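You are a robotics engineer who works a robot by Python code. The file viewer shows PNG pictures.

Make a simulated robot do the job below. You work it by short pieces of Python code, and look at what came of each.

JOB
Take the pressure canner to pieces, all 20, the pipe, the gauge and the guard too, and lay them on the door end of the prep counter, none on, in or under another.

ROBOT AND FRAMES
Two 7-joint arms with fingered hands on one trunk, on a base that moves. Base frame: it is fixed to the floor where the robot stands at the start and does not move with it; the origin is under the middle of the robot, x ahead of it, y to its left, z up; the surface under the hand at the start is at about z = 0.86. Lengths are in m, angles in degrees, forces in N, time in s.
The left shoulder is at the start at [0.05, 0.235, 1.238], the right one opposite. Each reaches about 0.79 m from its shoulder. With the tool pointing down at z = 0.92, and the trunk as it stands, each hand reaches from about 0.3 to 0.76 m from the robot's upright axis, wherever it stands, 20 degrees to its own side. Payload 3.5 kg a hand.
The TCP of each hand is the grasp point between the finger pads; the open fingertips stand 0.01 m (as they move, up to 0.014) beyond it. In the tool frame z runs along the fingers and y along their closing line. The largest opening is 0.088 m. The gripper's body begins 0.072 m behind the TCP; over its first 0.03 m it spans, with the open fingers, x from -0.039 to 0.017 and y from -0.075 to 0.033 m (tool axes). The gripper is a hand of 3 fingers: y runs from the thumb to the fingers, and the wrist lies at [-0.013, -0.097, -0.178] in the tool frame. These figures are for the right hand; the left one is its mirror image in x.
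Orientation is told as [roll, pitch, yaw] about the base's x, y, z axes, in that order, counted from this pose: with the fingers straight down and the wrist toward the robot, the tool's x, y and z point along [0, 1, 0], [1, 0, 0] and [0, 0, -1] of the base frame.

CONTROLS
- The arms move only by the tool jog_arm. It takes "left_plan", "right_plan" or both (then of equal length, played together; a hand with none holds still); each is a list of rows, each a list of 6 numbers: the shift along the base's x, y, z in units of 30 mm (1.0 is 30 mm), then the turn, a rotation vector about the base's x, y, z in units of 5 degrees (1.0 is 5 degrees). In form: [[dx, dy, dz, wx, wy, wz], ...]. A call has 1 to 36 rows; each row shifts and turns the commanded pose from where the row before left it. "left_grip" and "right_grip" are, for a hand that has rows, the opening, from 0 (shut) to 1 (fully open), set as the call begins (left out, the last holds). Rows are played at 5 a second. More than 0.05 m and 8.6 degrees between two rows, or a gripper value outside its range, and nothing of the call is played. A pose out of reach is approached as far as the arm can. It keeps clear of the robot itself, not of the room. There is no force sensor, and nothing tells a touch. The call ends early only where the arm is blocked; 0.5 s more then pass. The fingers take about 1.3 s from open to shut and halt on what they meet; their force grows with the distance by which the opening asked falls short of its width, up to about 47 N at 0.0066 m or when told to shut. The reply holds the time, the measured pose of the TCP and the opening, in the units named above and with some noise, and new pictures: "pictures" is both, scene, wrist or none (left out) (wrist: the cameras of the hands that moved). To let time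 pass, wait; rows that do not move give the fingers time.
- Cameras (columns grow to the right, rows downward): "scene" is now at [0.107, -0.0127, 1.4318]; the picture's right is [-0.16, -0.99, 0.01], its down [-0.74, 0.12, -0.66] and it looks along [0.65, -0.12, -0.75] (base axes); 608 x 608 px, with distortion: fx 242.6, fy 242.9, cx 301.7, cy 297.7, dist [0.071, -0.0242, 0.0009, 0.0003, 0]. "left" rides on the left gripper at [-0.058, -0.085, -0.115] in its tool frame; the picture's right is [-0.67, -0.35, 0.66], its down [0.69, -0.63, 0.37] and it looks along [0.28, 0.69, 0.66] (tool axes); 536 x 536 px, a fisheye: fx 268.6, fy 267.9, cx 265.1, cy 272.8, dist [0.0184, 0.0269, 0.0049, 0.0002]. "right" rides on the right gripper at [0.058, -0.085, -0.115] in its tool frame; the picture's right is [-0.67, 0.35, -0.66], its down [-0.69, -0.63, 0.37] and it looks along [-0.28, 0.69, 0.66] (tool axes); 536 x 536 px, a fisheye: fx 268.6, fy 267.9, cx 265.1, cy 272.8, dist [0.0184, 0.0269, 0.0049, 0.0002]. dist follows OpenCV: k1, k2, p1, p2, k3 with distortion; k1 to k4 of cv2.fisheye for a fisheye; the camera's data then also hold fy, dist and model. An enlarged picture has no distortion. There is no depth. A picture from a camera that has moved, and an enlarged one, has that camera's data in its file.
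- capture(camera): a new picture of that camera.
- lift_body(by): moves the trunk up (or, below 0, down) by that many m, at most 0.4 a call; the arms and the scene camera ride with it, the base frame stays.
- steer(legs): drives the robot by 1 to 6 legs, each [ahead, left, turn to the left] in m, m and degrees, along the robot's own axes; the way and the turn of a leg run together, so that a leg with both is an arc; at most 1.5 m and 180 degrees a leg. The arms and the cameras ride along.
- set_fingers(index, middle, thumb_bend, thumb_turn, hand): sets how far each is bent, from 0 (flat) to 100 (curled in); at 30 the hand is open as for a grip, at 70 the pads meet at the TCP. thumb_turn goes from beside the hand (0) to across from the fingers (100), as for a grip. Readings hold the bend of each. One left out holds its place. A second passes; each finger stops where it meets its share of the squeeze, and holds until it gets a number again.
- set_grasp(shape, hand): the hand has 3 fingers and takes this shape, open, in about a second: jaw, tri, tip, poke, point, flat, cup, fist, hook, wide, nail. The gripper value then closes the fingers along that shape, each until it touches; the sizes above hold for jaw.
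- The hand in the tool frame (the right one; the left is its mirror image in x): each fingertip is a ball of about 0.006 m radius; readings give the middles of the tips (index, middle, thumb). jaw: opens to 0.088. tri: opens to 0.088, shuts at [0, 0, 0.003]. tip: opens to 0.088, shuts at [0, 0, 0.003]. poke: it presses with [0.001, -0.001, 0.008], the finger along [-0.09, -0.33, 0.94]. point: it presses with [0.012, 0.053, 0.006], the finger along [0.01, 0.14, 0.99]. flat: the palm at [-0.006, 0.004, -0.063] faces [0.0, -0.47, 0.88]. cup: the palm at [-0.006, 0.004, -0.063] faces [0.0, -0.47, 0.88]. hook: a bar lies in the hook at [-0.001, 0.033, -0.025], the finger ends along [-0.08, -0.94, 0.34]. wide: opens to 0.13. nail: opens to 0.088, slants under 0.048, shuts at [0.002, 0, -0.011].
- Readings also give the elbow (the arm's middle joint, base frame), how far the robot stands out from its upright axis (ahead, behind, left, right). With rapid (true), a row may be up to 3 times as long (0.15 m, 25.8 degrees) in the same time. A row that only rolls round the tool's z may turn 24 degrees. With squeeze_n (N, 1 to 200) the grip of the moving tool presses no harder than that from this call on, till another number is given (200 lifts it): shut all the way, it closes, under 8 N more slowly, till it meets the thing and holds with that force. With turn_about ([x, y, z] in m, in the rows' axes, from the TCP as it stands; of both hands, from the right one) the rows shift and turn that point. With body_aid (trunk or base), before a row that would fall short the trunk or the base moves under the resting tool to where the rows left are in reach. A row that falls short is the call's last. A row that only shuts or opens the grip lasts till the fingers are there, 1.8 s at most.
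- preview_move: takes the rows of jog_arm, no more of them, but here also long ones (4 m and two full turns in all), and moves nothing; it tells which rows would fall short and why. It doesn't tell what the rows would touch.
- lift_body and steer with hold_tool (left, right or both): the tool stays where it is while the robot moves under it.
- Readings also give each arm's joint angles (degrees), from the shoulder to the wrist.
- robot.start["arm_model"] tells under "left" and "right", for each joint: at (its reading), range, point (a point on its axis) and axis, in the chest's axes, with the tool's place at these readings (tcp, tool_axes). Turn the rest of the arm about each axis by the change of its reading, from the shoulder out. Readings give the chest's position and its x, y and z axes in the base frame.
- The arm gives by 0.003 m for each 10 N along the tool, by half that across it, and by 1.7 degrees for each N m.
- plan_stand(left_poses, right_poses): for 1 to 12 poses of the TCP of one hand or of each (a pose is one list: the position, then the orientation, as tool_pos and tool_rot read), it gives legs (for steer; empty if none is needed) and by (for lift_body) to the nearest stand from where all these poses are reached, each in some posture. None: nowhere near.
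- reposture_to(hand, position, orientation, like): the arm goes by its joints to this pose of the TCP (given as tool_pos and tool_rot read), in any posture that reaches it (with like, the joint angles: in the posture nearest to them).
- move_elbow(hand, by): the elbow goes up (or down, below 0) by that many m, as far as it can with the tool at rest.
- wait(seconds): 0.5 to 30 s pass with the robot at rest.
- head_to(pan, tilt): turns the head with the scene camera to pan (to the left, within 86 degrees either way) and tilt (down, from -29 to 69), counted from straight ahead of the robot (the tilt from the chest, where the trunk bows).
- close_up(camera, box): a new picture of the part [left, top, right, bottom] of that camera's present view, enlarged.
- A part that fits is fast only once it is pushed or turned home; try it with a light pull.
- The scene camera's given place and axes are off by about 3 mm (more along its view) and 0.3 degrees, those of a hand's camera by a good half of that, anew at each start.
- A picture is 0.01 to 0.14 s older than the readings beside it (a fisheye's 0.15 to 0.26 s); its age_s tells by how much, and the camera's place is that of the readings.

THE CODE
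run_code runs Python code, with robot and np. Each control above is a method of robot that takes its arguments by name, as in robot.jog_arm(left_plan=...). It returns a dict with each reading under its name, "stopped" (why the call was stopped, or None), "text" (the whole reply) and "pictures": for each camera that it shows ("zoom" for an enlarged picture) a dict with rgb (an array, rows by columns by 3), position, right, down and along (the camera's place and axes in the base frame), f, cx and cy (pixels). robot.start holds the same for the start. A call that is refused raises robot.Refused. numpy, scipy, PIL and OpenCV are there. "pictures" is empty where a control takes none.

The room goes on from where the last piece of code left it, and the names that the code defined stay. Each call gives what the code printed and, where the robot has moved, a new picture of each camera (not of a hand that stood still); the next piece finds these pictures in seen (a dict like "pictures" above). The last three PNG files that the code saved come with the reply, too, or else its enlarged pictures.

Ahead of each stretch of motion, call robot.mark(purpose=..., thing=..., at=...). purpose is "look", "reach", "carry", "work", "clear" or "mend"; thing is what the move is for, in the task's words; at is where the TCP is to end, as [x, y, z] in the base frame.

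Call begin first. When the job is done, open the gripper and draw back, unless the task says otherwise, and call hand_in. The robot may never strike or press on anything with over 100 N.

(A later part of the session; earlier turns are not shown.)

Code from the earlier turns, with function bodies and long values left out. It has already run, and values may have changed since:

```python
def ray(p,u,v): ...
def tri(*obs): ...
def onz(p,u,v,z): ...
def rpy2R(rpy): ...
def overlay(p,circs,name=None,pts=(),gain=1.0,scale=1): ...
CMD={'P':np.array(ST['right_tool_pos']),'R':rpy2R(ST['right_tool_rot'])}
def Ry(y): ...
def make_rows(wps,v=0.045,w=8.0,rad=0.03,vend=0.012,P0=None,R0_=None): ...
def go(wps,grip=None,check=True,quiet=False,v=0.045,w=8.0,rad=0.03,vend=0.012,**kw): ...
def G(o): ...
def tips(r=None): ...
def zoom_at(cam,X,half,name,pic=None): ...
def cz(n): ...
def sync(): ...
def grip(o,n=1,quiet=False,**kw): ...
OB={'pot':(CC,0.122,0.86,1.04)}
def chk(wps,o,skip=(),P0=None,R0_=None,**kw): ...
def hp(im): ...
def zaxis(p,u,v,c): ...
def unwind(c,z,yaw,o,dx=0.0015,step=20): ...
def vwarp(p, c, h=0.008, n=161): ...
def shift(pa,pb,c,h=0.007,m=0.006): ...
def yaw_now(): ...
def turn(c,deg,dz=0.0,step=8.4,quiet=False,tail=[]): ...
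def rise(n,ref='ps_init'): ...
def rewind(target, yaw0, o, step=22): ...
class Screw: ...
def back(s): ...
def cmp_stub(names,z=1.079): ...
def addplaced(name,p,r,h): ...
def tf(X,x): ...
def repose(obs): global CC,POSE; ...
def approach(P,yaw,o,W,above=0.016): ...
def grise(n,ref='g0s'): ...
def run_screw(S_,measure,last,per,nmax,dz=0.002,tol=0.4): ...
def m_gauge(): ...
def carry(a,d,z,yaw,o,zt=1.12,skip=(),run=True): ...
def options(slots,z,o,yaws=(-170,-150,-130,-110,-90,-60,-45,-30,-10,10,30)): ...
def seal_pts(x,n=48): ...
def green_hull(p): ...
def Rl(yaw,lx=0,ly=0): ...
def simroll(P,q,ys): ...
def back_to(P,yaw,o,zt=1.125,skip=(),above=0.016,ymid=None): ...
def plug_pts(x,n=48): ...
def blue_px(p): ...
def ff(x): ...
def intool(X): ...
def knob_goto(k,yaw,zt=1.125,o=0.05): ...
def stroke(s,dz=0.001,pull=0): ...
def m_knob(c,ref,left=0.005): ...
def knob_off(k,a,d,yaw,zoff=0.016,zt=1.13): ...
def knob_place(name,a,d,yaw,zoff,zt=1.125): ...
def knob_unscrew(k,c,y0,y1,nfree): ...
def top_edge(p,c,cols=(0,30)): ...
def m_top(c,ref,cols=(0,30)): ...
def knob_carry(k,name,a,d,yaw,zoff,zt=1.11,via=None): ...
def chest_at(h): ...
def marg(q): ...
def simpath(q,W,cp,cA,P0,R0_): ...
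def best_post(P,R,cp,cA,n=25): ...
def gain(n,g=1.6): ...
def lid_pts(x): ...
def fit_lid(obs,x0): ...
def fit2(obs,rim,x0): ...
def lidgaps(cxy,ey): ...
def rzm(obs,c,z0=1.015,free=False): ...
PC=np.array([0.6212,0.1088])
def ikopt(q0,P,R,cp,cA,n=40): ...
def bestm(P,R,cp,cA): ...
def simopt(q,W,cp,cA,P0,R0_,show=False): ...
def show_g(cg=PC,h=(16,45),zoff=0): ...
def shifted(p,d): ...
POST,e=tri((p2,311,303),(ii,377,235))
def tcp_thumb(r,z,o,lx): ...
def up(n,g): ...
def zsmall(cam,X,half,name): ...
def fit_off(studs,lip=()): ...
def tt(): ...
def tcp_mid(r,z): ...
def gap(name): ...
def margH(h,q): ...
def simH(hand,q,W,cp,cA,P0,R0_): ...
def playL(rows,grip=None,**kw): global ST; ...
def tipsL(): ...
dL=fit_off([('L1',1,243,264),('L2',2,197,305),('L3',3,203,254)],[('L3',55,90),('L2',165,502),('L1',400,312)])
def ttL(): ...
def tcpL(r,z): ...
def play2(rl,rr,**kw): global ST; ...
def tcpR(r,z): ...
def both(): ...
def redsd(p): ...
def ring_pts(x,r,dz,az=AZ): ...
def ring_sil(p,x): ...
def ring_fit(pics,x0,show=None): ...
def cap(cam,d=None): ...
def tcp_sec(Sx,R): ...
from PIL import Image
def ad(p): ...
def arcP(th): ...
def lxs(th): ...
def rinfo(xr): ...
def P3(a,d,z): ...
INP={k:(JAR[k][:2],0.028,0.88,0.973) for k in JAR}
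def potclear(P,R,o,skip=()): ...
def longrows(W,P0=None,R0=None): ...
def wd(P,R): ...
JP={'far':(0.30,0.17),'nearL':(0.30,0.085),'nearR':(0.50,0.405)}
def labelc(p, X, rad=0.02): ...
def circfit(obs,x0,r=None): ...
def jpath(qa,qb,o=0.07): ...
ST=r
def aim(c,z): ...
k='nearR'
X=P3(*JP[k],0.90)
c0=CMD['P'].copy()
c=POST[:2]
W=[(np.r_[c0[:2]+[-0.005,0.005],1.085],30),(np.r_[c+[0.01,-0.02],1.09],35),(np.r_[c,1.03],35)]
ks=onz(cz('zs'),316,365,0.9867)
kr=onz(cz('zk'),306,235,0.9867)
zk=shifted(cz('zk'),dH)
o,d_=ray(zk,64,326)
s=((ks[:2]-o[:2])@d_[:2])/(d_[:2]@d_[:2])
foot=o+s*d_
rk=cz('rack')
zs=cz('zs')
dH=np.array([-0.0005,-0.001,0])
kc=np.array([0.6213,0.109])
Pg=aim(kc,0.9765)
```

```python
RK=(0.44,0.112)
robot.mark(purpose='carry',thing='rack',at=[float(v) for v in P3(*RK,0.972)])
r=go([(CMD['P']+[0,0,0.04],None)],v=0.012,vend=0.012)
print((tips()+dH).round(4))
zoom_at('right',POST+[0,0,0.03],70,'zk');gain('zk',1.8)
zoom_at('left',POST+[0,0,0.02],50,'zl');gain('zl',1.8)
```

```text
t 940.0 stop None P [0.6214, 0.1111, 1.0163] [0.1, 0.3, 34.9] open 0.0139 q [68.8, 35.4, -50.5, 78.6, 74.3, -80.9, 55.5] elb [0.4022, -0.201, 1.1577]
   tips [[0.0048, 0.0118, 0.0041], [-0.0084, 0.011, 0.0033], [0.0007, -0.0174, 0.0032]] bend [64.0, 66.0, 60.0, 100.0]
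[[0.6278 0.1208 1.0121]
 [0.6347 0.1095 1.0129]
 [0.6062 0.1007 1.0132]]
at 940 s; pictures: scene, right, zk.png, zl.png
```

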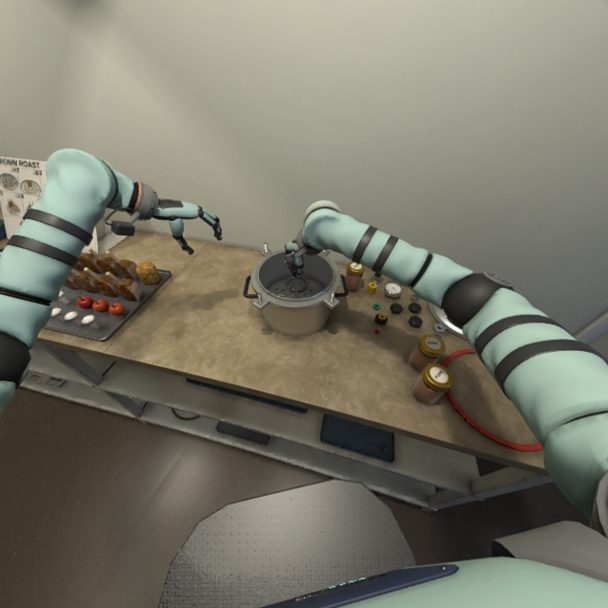

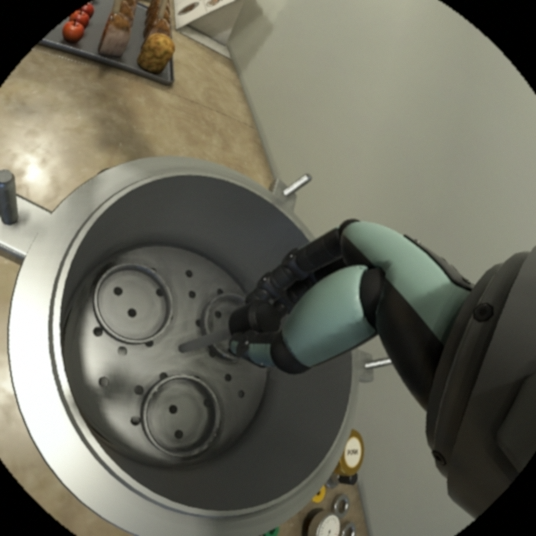

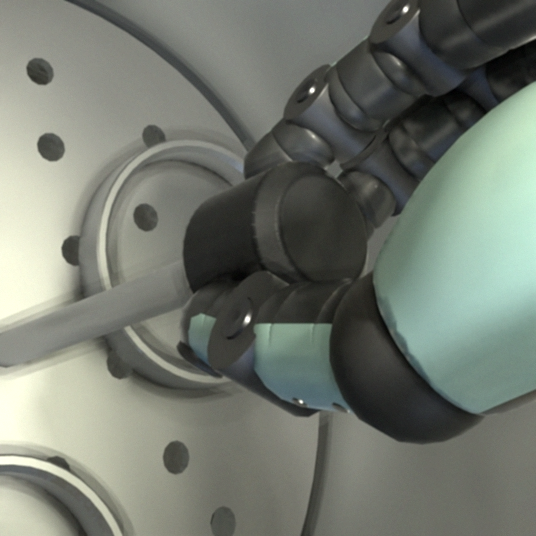

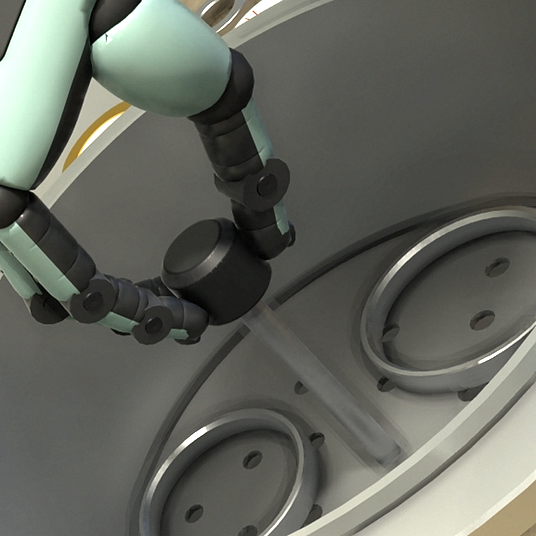

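```python
r=go([(np.r_[CMD['P'][:2],1.175],None)],v=0.022,vend=0.012)
print((tips()+dH).round(4))
kk=tips().mean(0)+dH
zoom_at('right',np.r_[kc,1.176],70,'zk');gain('zk',1.8)
pl=cap('left',dL);Image.fromarray(pl['rgb']).save('l.png')
zoom_at('scene',np.r_[kc,1.10],55,'zs');gain('zs',1.4)
```

```text
t 941.9 stop None P [0.6197, 0.1107, 1.1755] [0.0, 0.4, 34.9] open 0.0139 q [85.0, 38.5, -46.1, 75.6, 92.8, -98.0, 59.5] elb [0.4159, -0.187, 1.2487]
   tips [[0.0048, 0.0118, 0.0041], [-0.0084, 0.011, 0.0033], [0.0012, -0.0165, 0.0018]] bend [64.0, 66.0, 60.0, 100.0]
[[0.6261 0.1204 1.1713]
 [0.633  0.1091 1.1721]
 [0.605  0.1012 1.1738]]
at 942 s; pictures: scene, right, zk.png, l.png, zs.png
```

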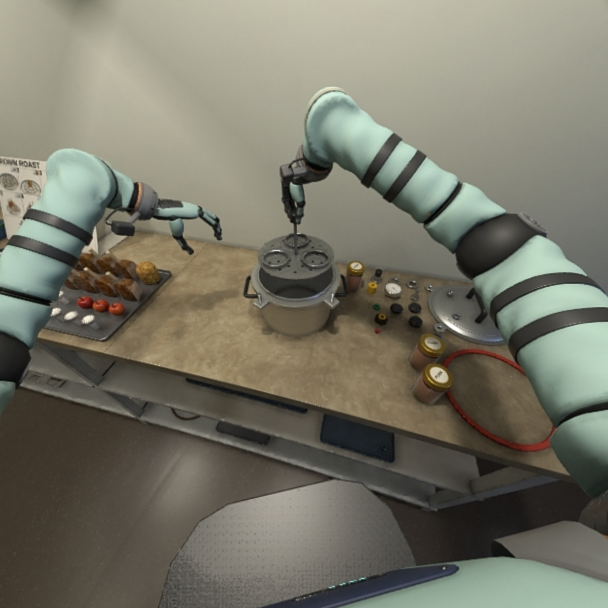

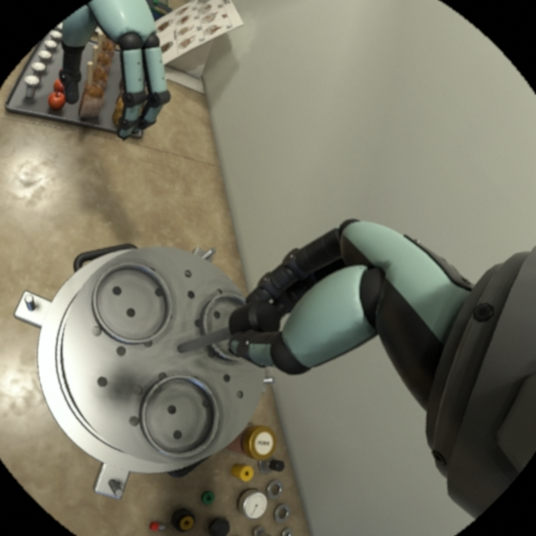

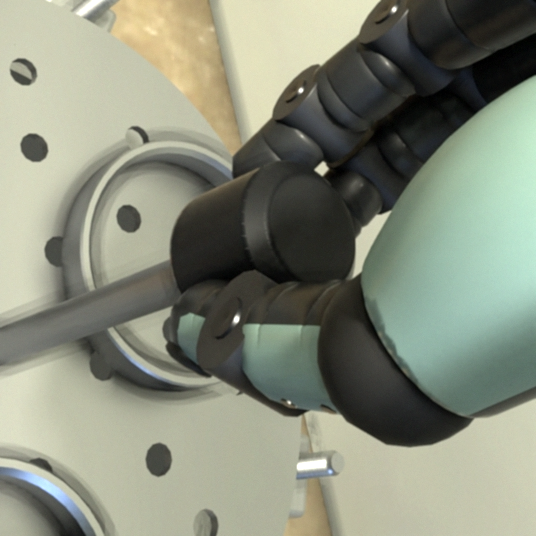

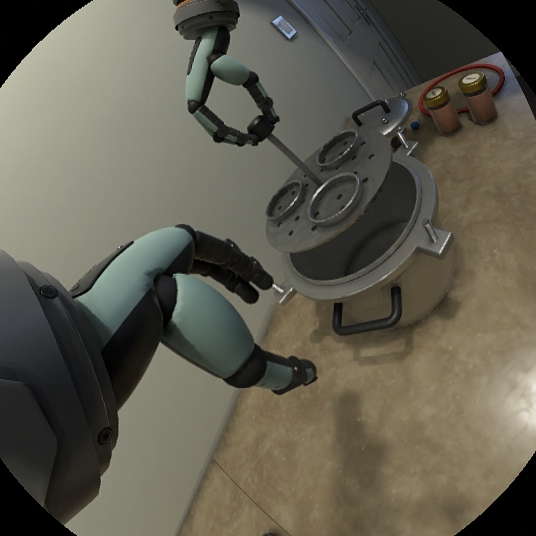

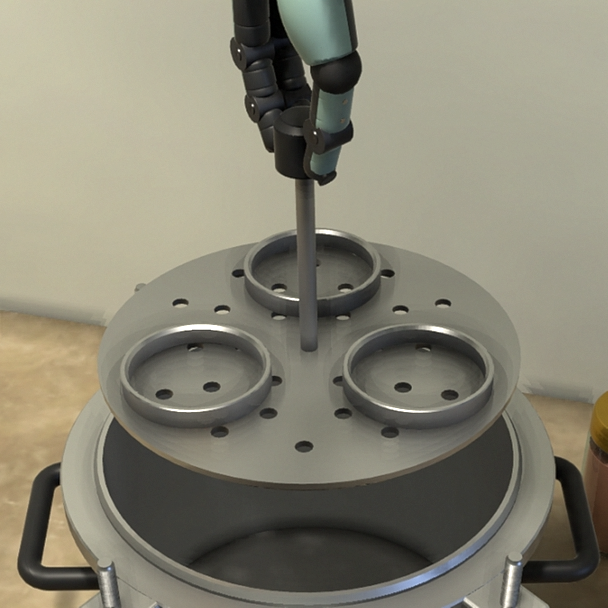

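```python
offt=CMD['R'].T@np.r_[CMD['P'][:2]-kc,0];Rp=Ry(50);o_=Rp@offt
W=[(P3(0.435,0.105,1.175)+o_,50),(P3(0.436,0.106,1.12)+o_,50),(P3(0.441,0.112,1.075)+o_,50),(P3(0.441,0.112,0.992)+o_,50)]
r=go(W,v=0.024,rad=0.02,vend=0.008)
X=P3(*RK,0.90)
zoom_at('scene',X,60,'zs');gain('zs',1.4)
zoom_at('left',X,50,'zl');gain('zl',1.5)
```

```text
t 946.8 stop None P [0.4334, -0.0761, 0.9919] [0.1, -0.1, 49.9] open 0.0145 q [27.7, 73.9, -29.8, 134.6, 79.2, -72.3, 48.2] elb [0.2732, -0.4259, 1.1558]
   tips [[0.0038, 0.0121, 0.0027], [-0.0084, 0.011, 0.0033], [-0.0003, -0.0171, 0.0017]] bend [64.0, 65.0, 60.0, 100.0]
at 947 s; pictures: scene, right, zs.png, zl.png
```

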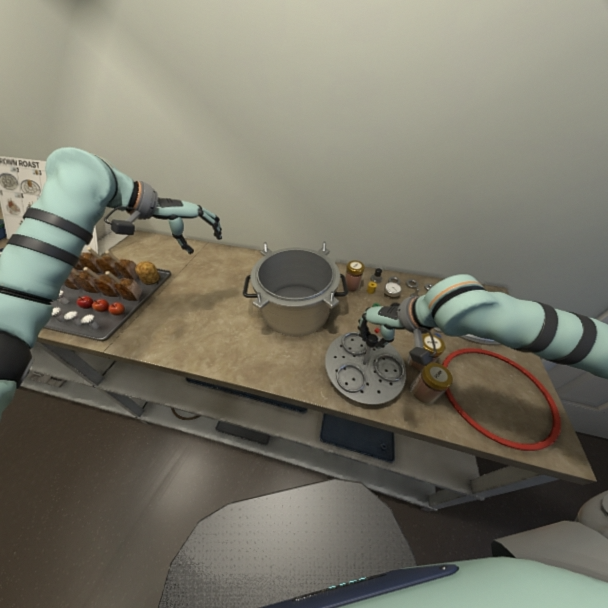

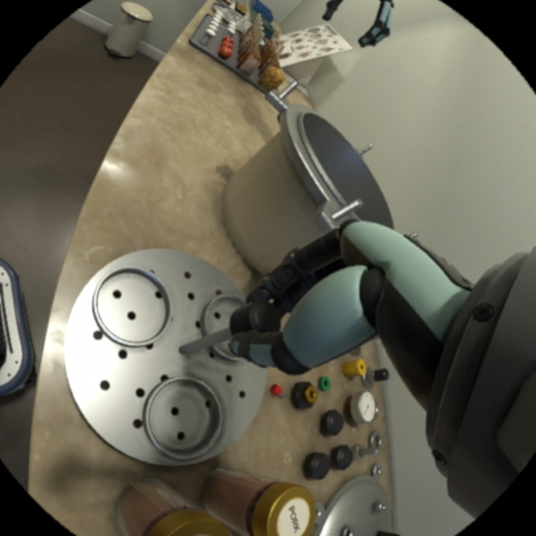

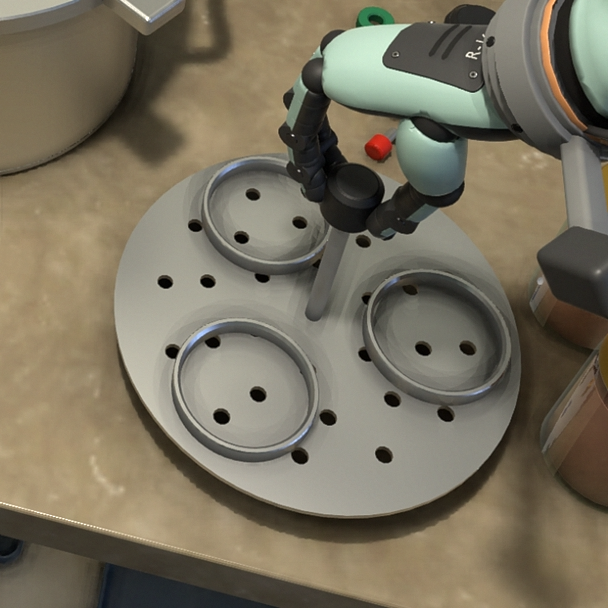

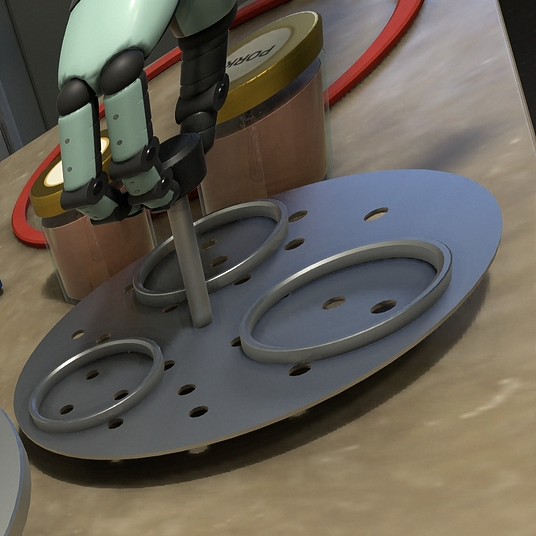

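```python
def ktool():
    P=np.array(ST['right_tool_pos']);R=rpy2R(ST['right_tool_rot']);return P+R@np.array([0,0,-0.001])
robot.close_up(camera='right',box=[150,270,310,430]);a0=robot.close_up(camera='right',box=[150,270,310,430])['pictures']['zoom']['rgb']
r=go([(np.r_[CMD['P'][:2],0.9705],None)],v=0.007,vend=0.003)
a1=robot.close_up(camera='right',box=[150,270,310,430])['pictures']['zoom']['rgb']
Image.fromarray(np.clip(np.hstack([a0,a1])*1.5,0,255).astype(np.uint8)).save('cmp.png')
zoom_at('scene',X,60,'zs');gain('zs',1.4)
zoom_at('left',X,50,'zl');gain('zl',1.5)
```

```text
t 948.1 stop None P [0.4337, -0.0771, 0.9713] [0.1, -0.2, 49.9] open 0.0146 q [25.2, 71.8, -31.2, 133.3, 74.9, -70.5, 46.7] elb [0.2676, -0.4274, 1.1405]
   tips [[0.0038, 0.0121, 0.0027], [-0.0084, 0.011, 0.0033], [-0.0003, -0.0171, 0.0017]] bend [64.0, 66.0, 60.0, 100.0]
at 948 s; pictures: scene, right, cmp.png, zs.png, zl.png
```

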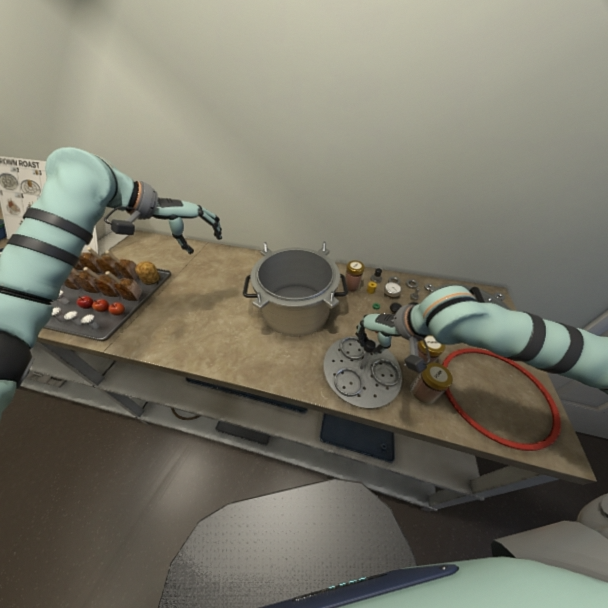

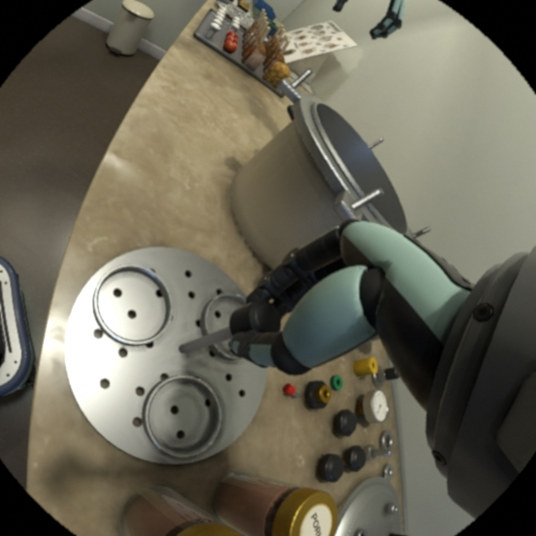

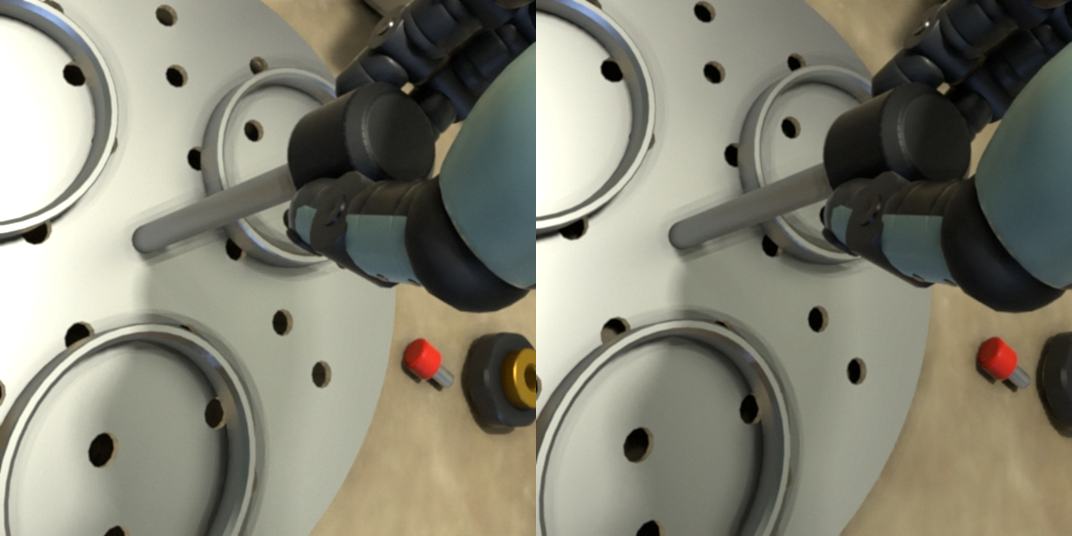

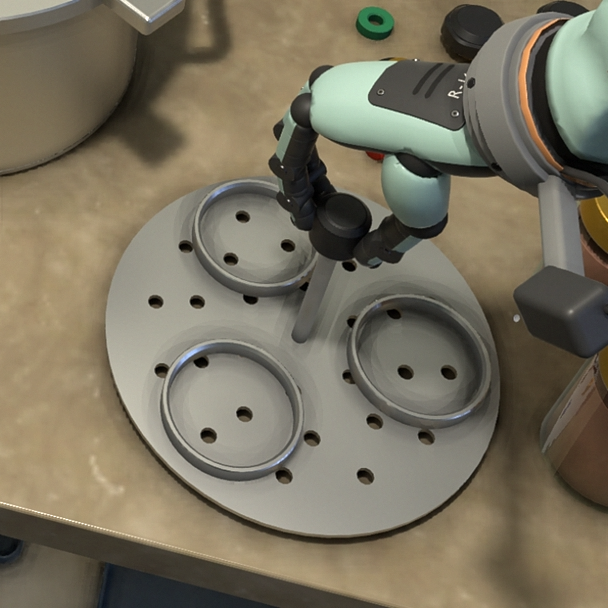

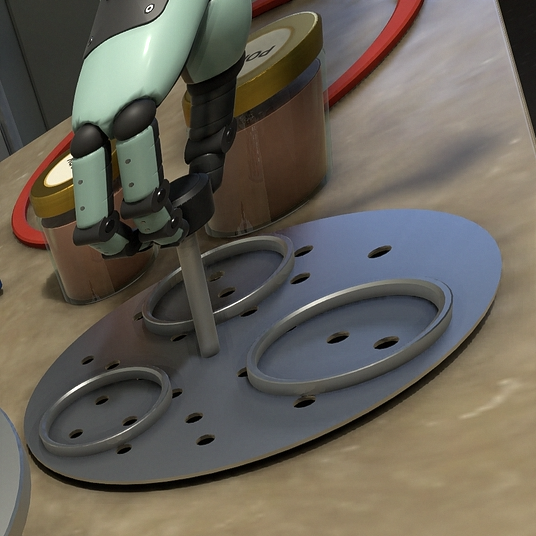

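```python
c0=CMD['P'].copy()
Pu=np.array([0.47,-0.03,1.17])
robot.mark(purpose='clear',thing='rack',at=[float(v) for v in Pu])
r=grip(0.045,1,squeeze_n=200)
W=[(c0+[0,0,0.06],50),(Pu,35)]
chk(W,0.045)
r=go(W,v=0.035)
zoom_at('right',np.r_[PC,0.92],110,'zr');gain('zr',1.8)
zoom_at('scene',np.r_[PC,0.95],45,'zs');gain('zs',1.6)
zoom_at('left',np.r_[PC,0.95],90,'zl');gain('zl',1.8)
```

```text
t 949.5 stop None P [0.4333, -0.0768, 0.9713] [0.1, -0.2, 49.9] open 0.0442 q [25.2, 71.8, -31.2, 133.4, 74.9, -70.6, 46.8] elb [0.2676, -0.4274, 1.1405]
   tips [[0.0055, 0.0293, 0.0043], [-0.0093, 0.0289, 0.003], [-0.0003, -0.029, 0.0029]] bend [49.0, 49.0, 50.0, 100.0]
rows 7 fingers (0.074, 'studkNR', 2) body (0.091, 'studkNR', 0) | every row is in reach
t 951.5 stop None P [0.4687, -0.0302, 1.1703] [-0.1, 0.3, 35.2] open 0.0442 q [69.8, 72.3, -37.6, 126.5, 108.2, -101.2, 80.2] elb [0.3542, -0.3644, 1.2548]
   tips [[0.0055, 0.0293, 0.0043], [-0.0093, 0.0289, 0.003], [-0.0003, -0.029, 0.0029]] bend [49.0, 49.0, 50.0, 100.0]
at 951 s; pictures: scene, right, zr.png, zs.png, zl.png
```

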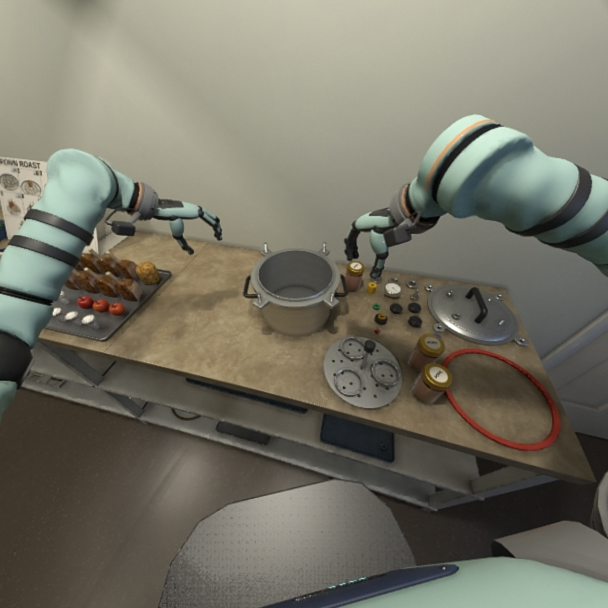

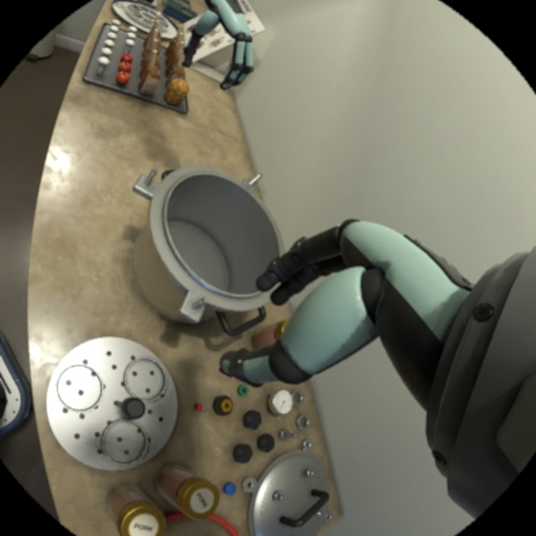

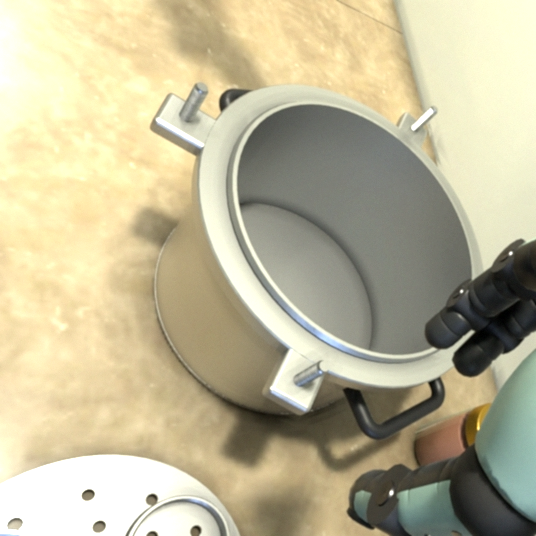

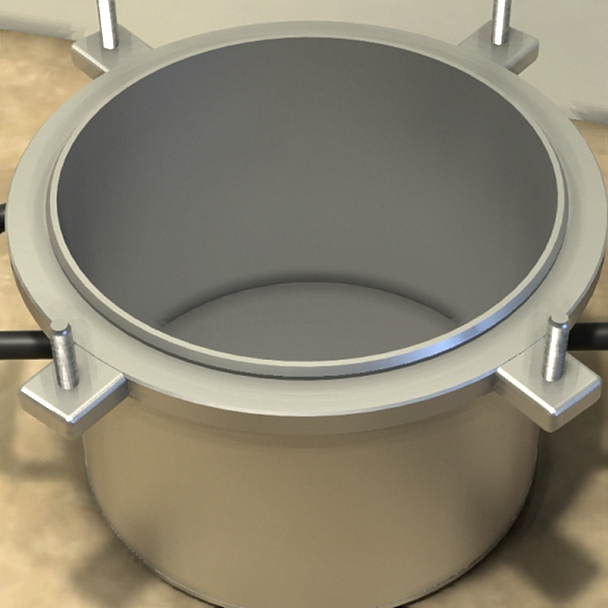

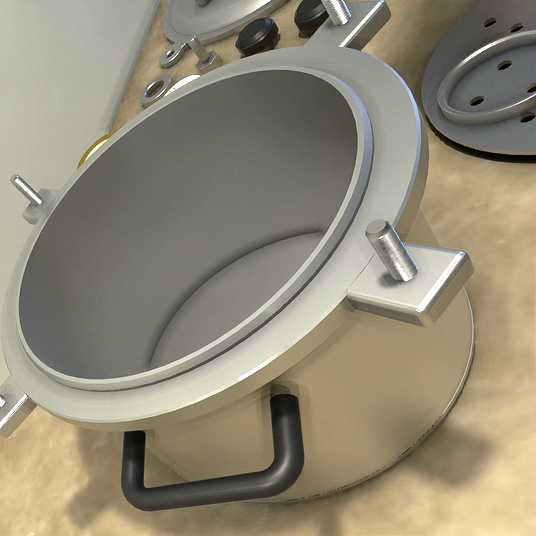

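```python
zoom_at('scene',P3(0.134,0.398,0.88),52,'z1');gain('z1',1.5)
zoom_at('right',P3(0.134,0.398,0.88),62,'z2');gain('z2',1.5)
zoom_at('scene',P3(0.36,0.37,0.87),50,'z3');gain('z3',1.5)
```

```text
at 951 s; pictures: z1.png, z2.png, z3.png
```

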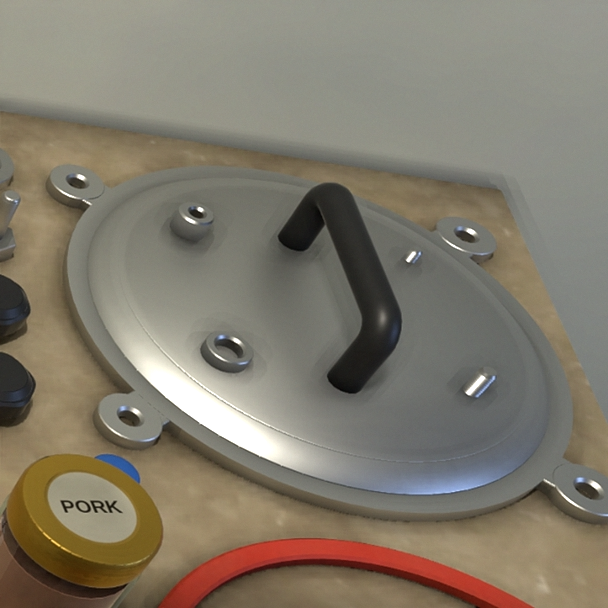

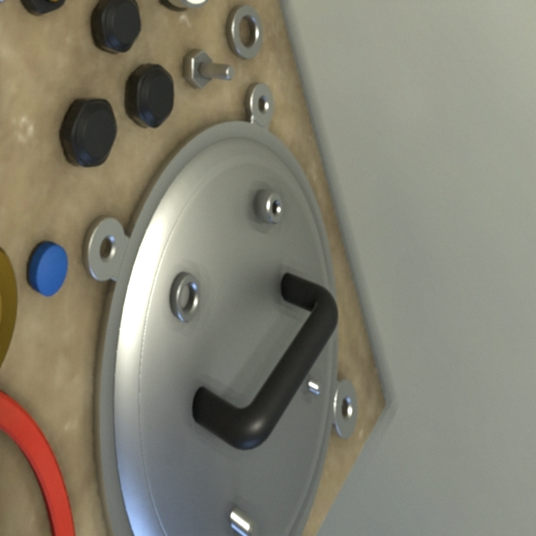

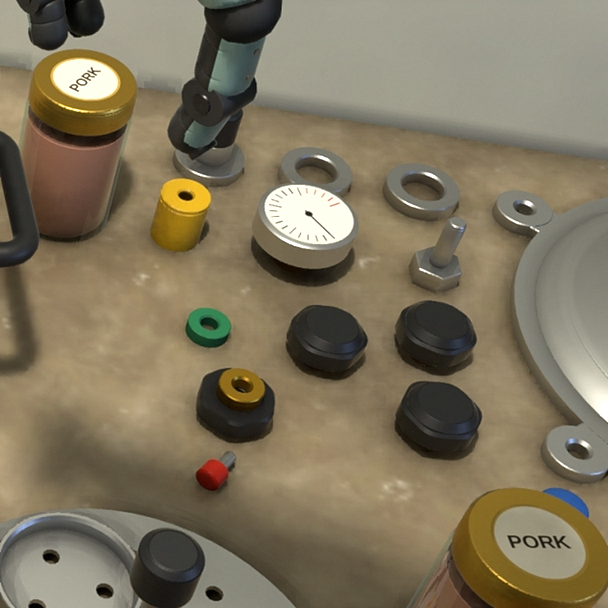

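```python
cams=[cap('scene',np.zeros(3)),cap('right',dH),cap('left',dL)]
g=np.array([[x,y] for x in np.linspace(-0.1,0.1,21) for y in np.linspace(-0.1,0.1,21) if x*x+y*y<0.0098])
vis=np.zeros(len(g),bool)
for p in cams:
    o=np.array(p['position']);X=np.c_[g+PC,np.full(len(g),0.868)];s=(1.015-X[:,2])/(o[2]-X[:,2]);H=X+(o-X)*s[:,None]
    vis|=np.linalg.norm(H[:,:2]-PC,axis=1)<0.0995
print('floor seen',vis.mean().round(2),'centre seen',vis[np.argmin((g**2).sum(1))])
zoom_at('scene',P3(*RK,0.90),60,'zs');zs=cz('zs')
Image.fromarray(cams[0]['rgb']).save('s.png')
zoom_at('right',P3(0.35,0.25,0.87),130,'zr');gain('zr',1.3)
addplaced('rack',P3(0.441,0.112,0)[:2],0.0965,0.12)
names=[k for k in OB if (k.startswith('p_') and not k.startswith('p_lidh')) or k=='pot']
print(len(names))
gaps=sorted((round(float(np.linalg.norm(OB[a][0]-OB[b][0])-OB[a][1]-OB[b][1]),3),a,b) for i,a in enumerate(names) for b in names[i+1:])
print(gaps[:10])
```

```text
floor seen 0.53 centre seen False
20
[(0.011, 'p_pin', 'p_knob3'), (0.019, 'p_knob1', 'p_knob4'), (0.02, 'p_jar2', 'p_rack'), (0.02, 'p_ring1', 'p_ring2'), (0.02, 'p_ring2', 'p_weight'), (0.021, 'p_guard', 'p_jar3'), (0.021, 'p_knob1', 'p_knob2'), (0.021, 'p_lid', 'p_gasket'), (0.022, 'p_gauge', 'p_guard'), (0.023, 'p_gasket', 'p_jar1')]
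at 951 s; pictures: zs.png, s.png, zr.png
```

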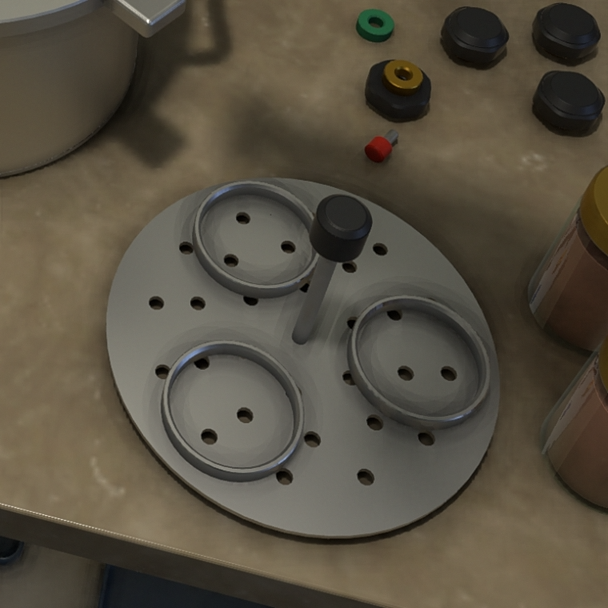

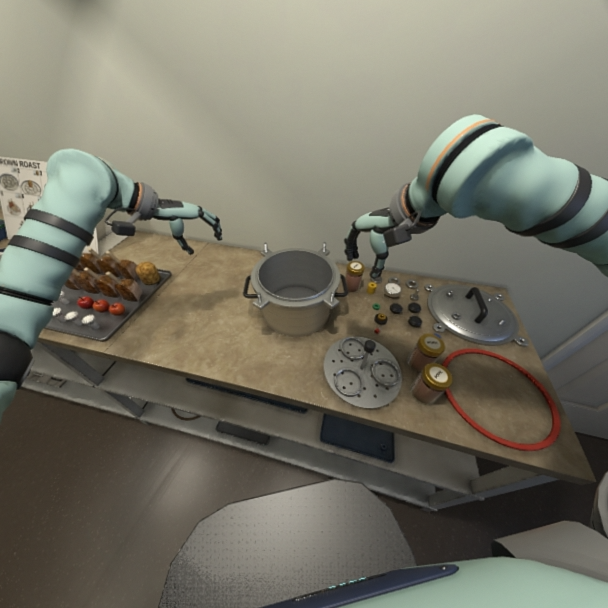

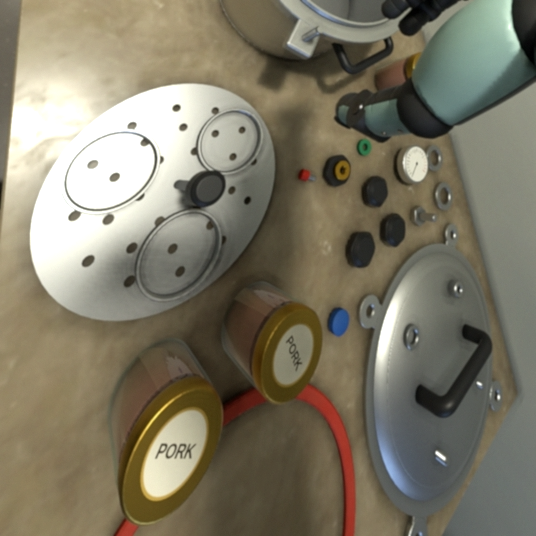

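```python
Pl=np.array([0.635,0.09,1.17])
robot.mark(purpose='look',thing='inside of the pot',at=[float(v) for v in Pl])
W=[(Pl,35)];chk(W,0.088)
r=go(W,grip=1.0,v=0.04)
zoom_at('right',np.r_[PC,0.88],85,'zr');gain('zr',1.8)
```

```text
rows 7 fingers (0.12, 'studkNR', 0) body (0.162, 'studkNR', 2) | every row is in reach
t 953.8 stop None P [0.6348, 0.0901, 1.1693] [-0.1, 0.2, 35.3] open 0.0815 q [83.0, 40.0, -44.0, 74.6, 92.4, -97.1, 55.2] elb [0.4136, -0.199, 1.2405]
   tips [[0.0049, 0.0484, 0.0035], [-0.0087, 0.05, 0.0029], [-0.0001, -0.0508, 0.0008]] bend [31.0, 30.0, 35.0, 97.0]
at 954 s; pictures: scene, right, zr.png
```

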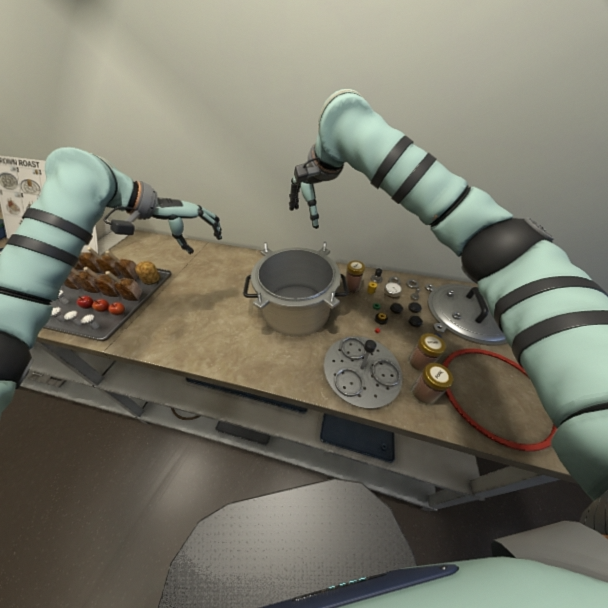

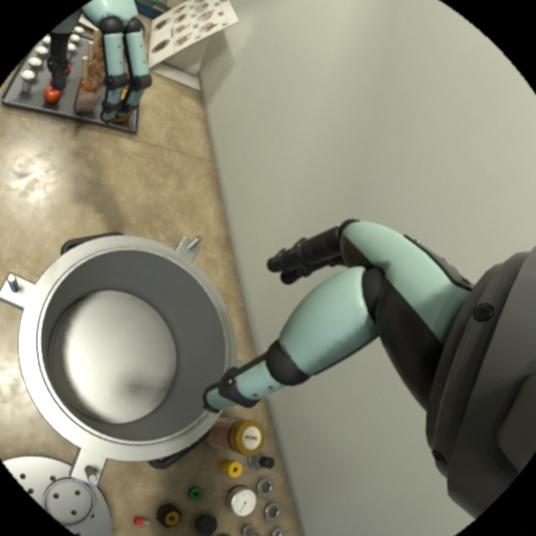

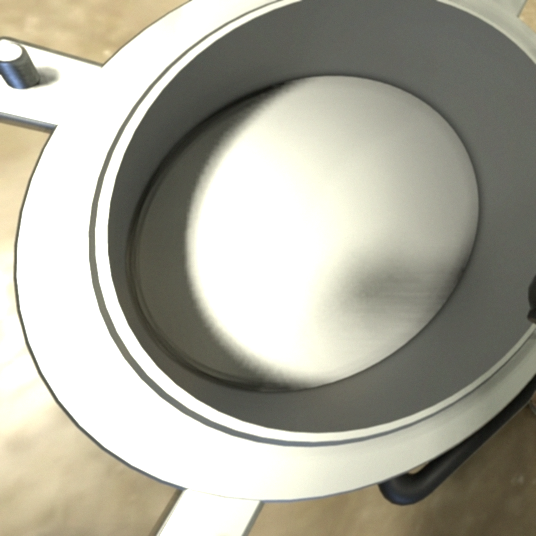

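```python
Pr=np.array([0.46,-0.06,1.18])
robot.mark(purpose='clear',thing='pressure canner pieces',at=[float(v) for v in Pr])
rr,_,_=make_rows([(Pr,40)],v=0.04)
fr=np.linalg.norm(np.array(rr)[:,:3],axis=1);fr/=fr.sum()
dl=np.array([-0.10,0.03,0.05])
rl=[[*(dl*f/0.03),0,0,0] for f in fr]
rl=[[float(v) for v in row] for row in rl]
t=robot.preview_move(left_plan=rl,right_plan=rr)['text'];print(t[:300])
assert 'fall short' not in t
r=robot.jog_arm(left_plan=rl,right_plan=rr,left_grip=1.0,right_grip=1.0);ST=r;sync()
print(r['stopped'],r['left_tool_pos'],r['left_opening'],r['right_tool_pos'],r['right_opening'])
z=robot.close_up(camera='scene',box=[230,150,608,528])['pictures']['zoom']['rgb'];Image.fromarray(z).resize((1100,1100),Image.LANCZOS).save('final.png')
z=robot.close_up(camera='scene',box=[0,190,200,390])['pictures']['zoom']['rgb'];Image.fromarray(z).save('left_side.png')
```

```text
every row is in reach
left fingertips at the last pose, as now bent (base frame): [[0.484, 0.31, 1.18], [0.495, 0.319, 1.18], [0.445, 0.363, 1.166]]
right fingertips at the last pose, as now bent (base frame): [[0.493, -0.026, 1.176], [0.504, -0.035, 1.175], [0.421, -0.093, 1.178]]
None [0.4659, 0.3375, 1.1765] 0.0833 [0.4592, -0.0606, 1.181] 0.0815
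at 956 s; pictures: scene, right, left, final.png, left_side.png
```

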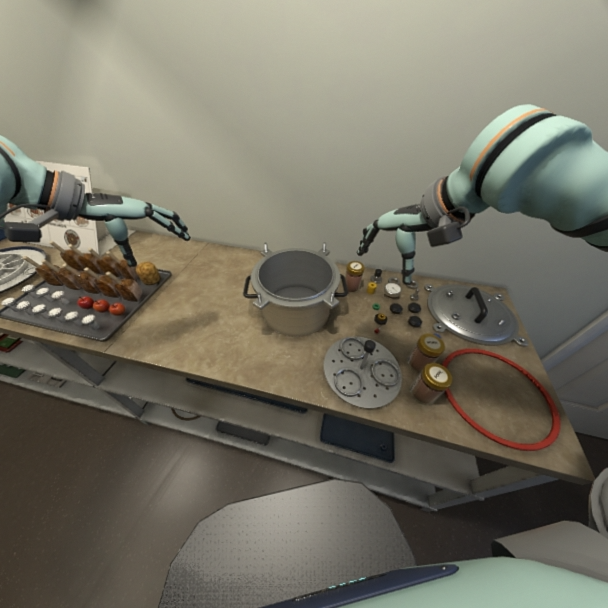

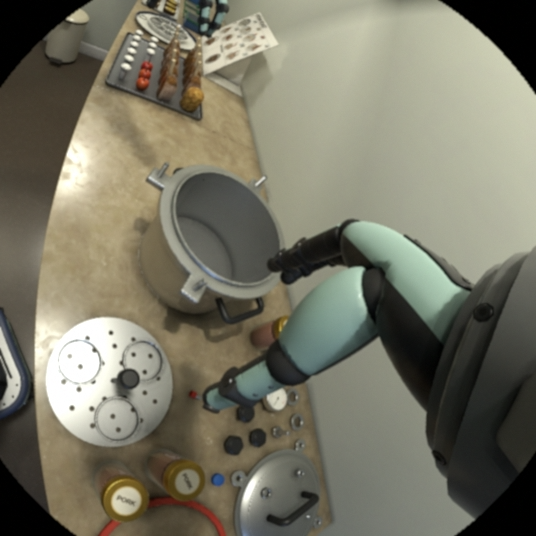

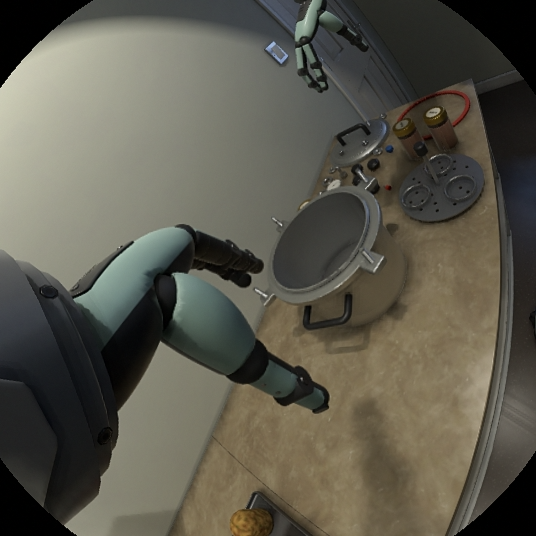

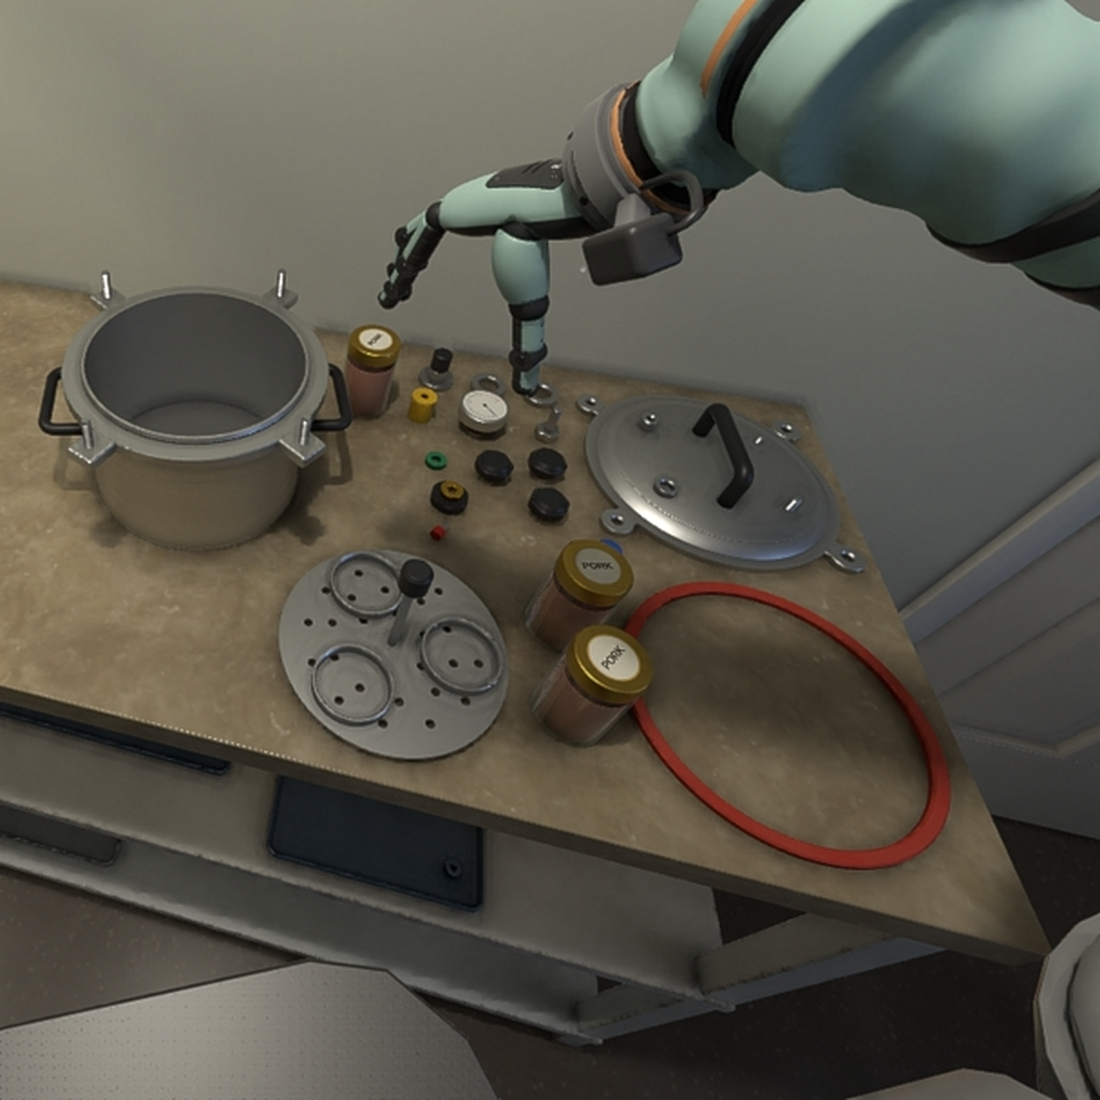

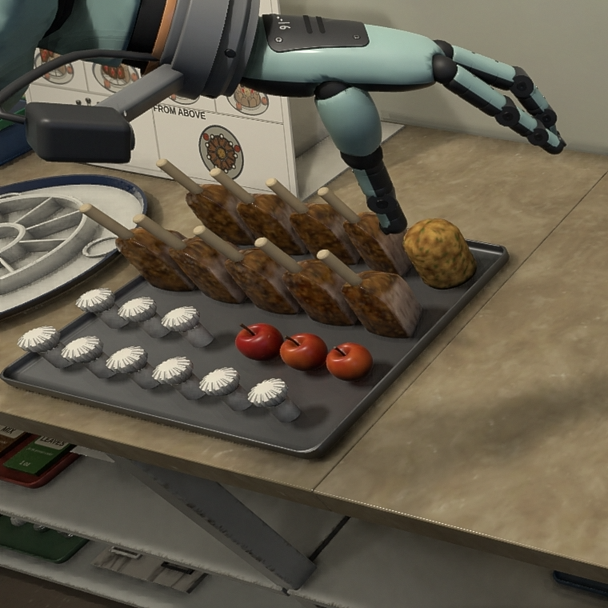

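Request:
hand_in()

```text
Handed in.
```

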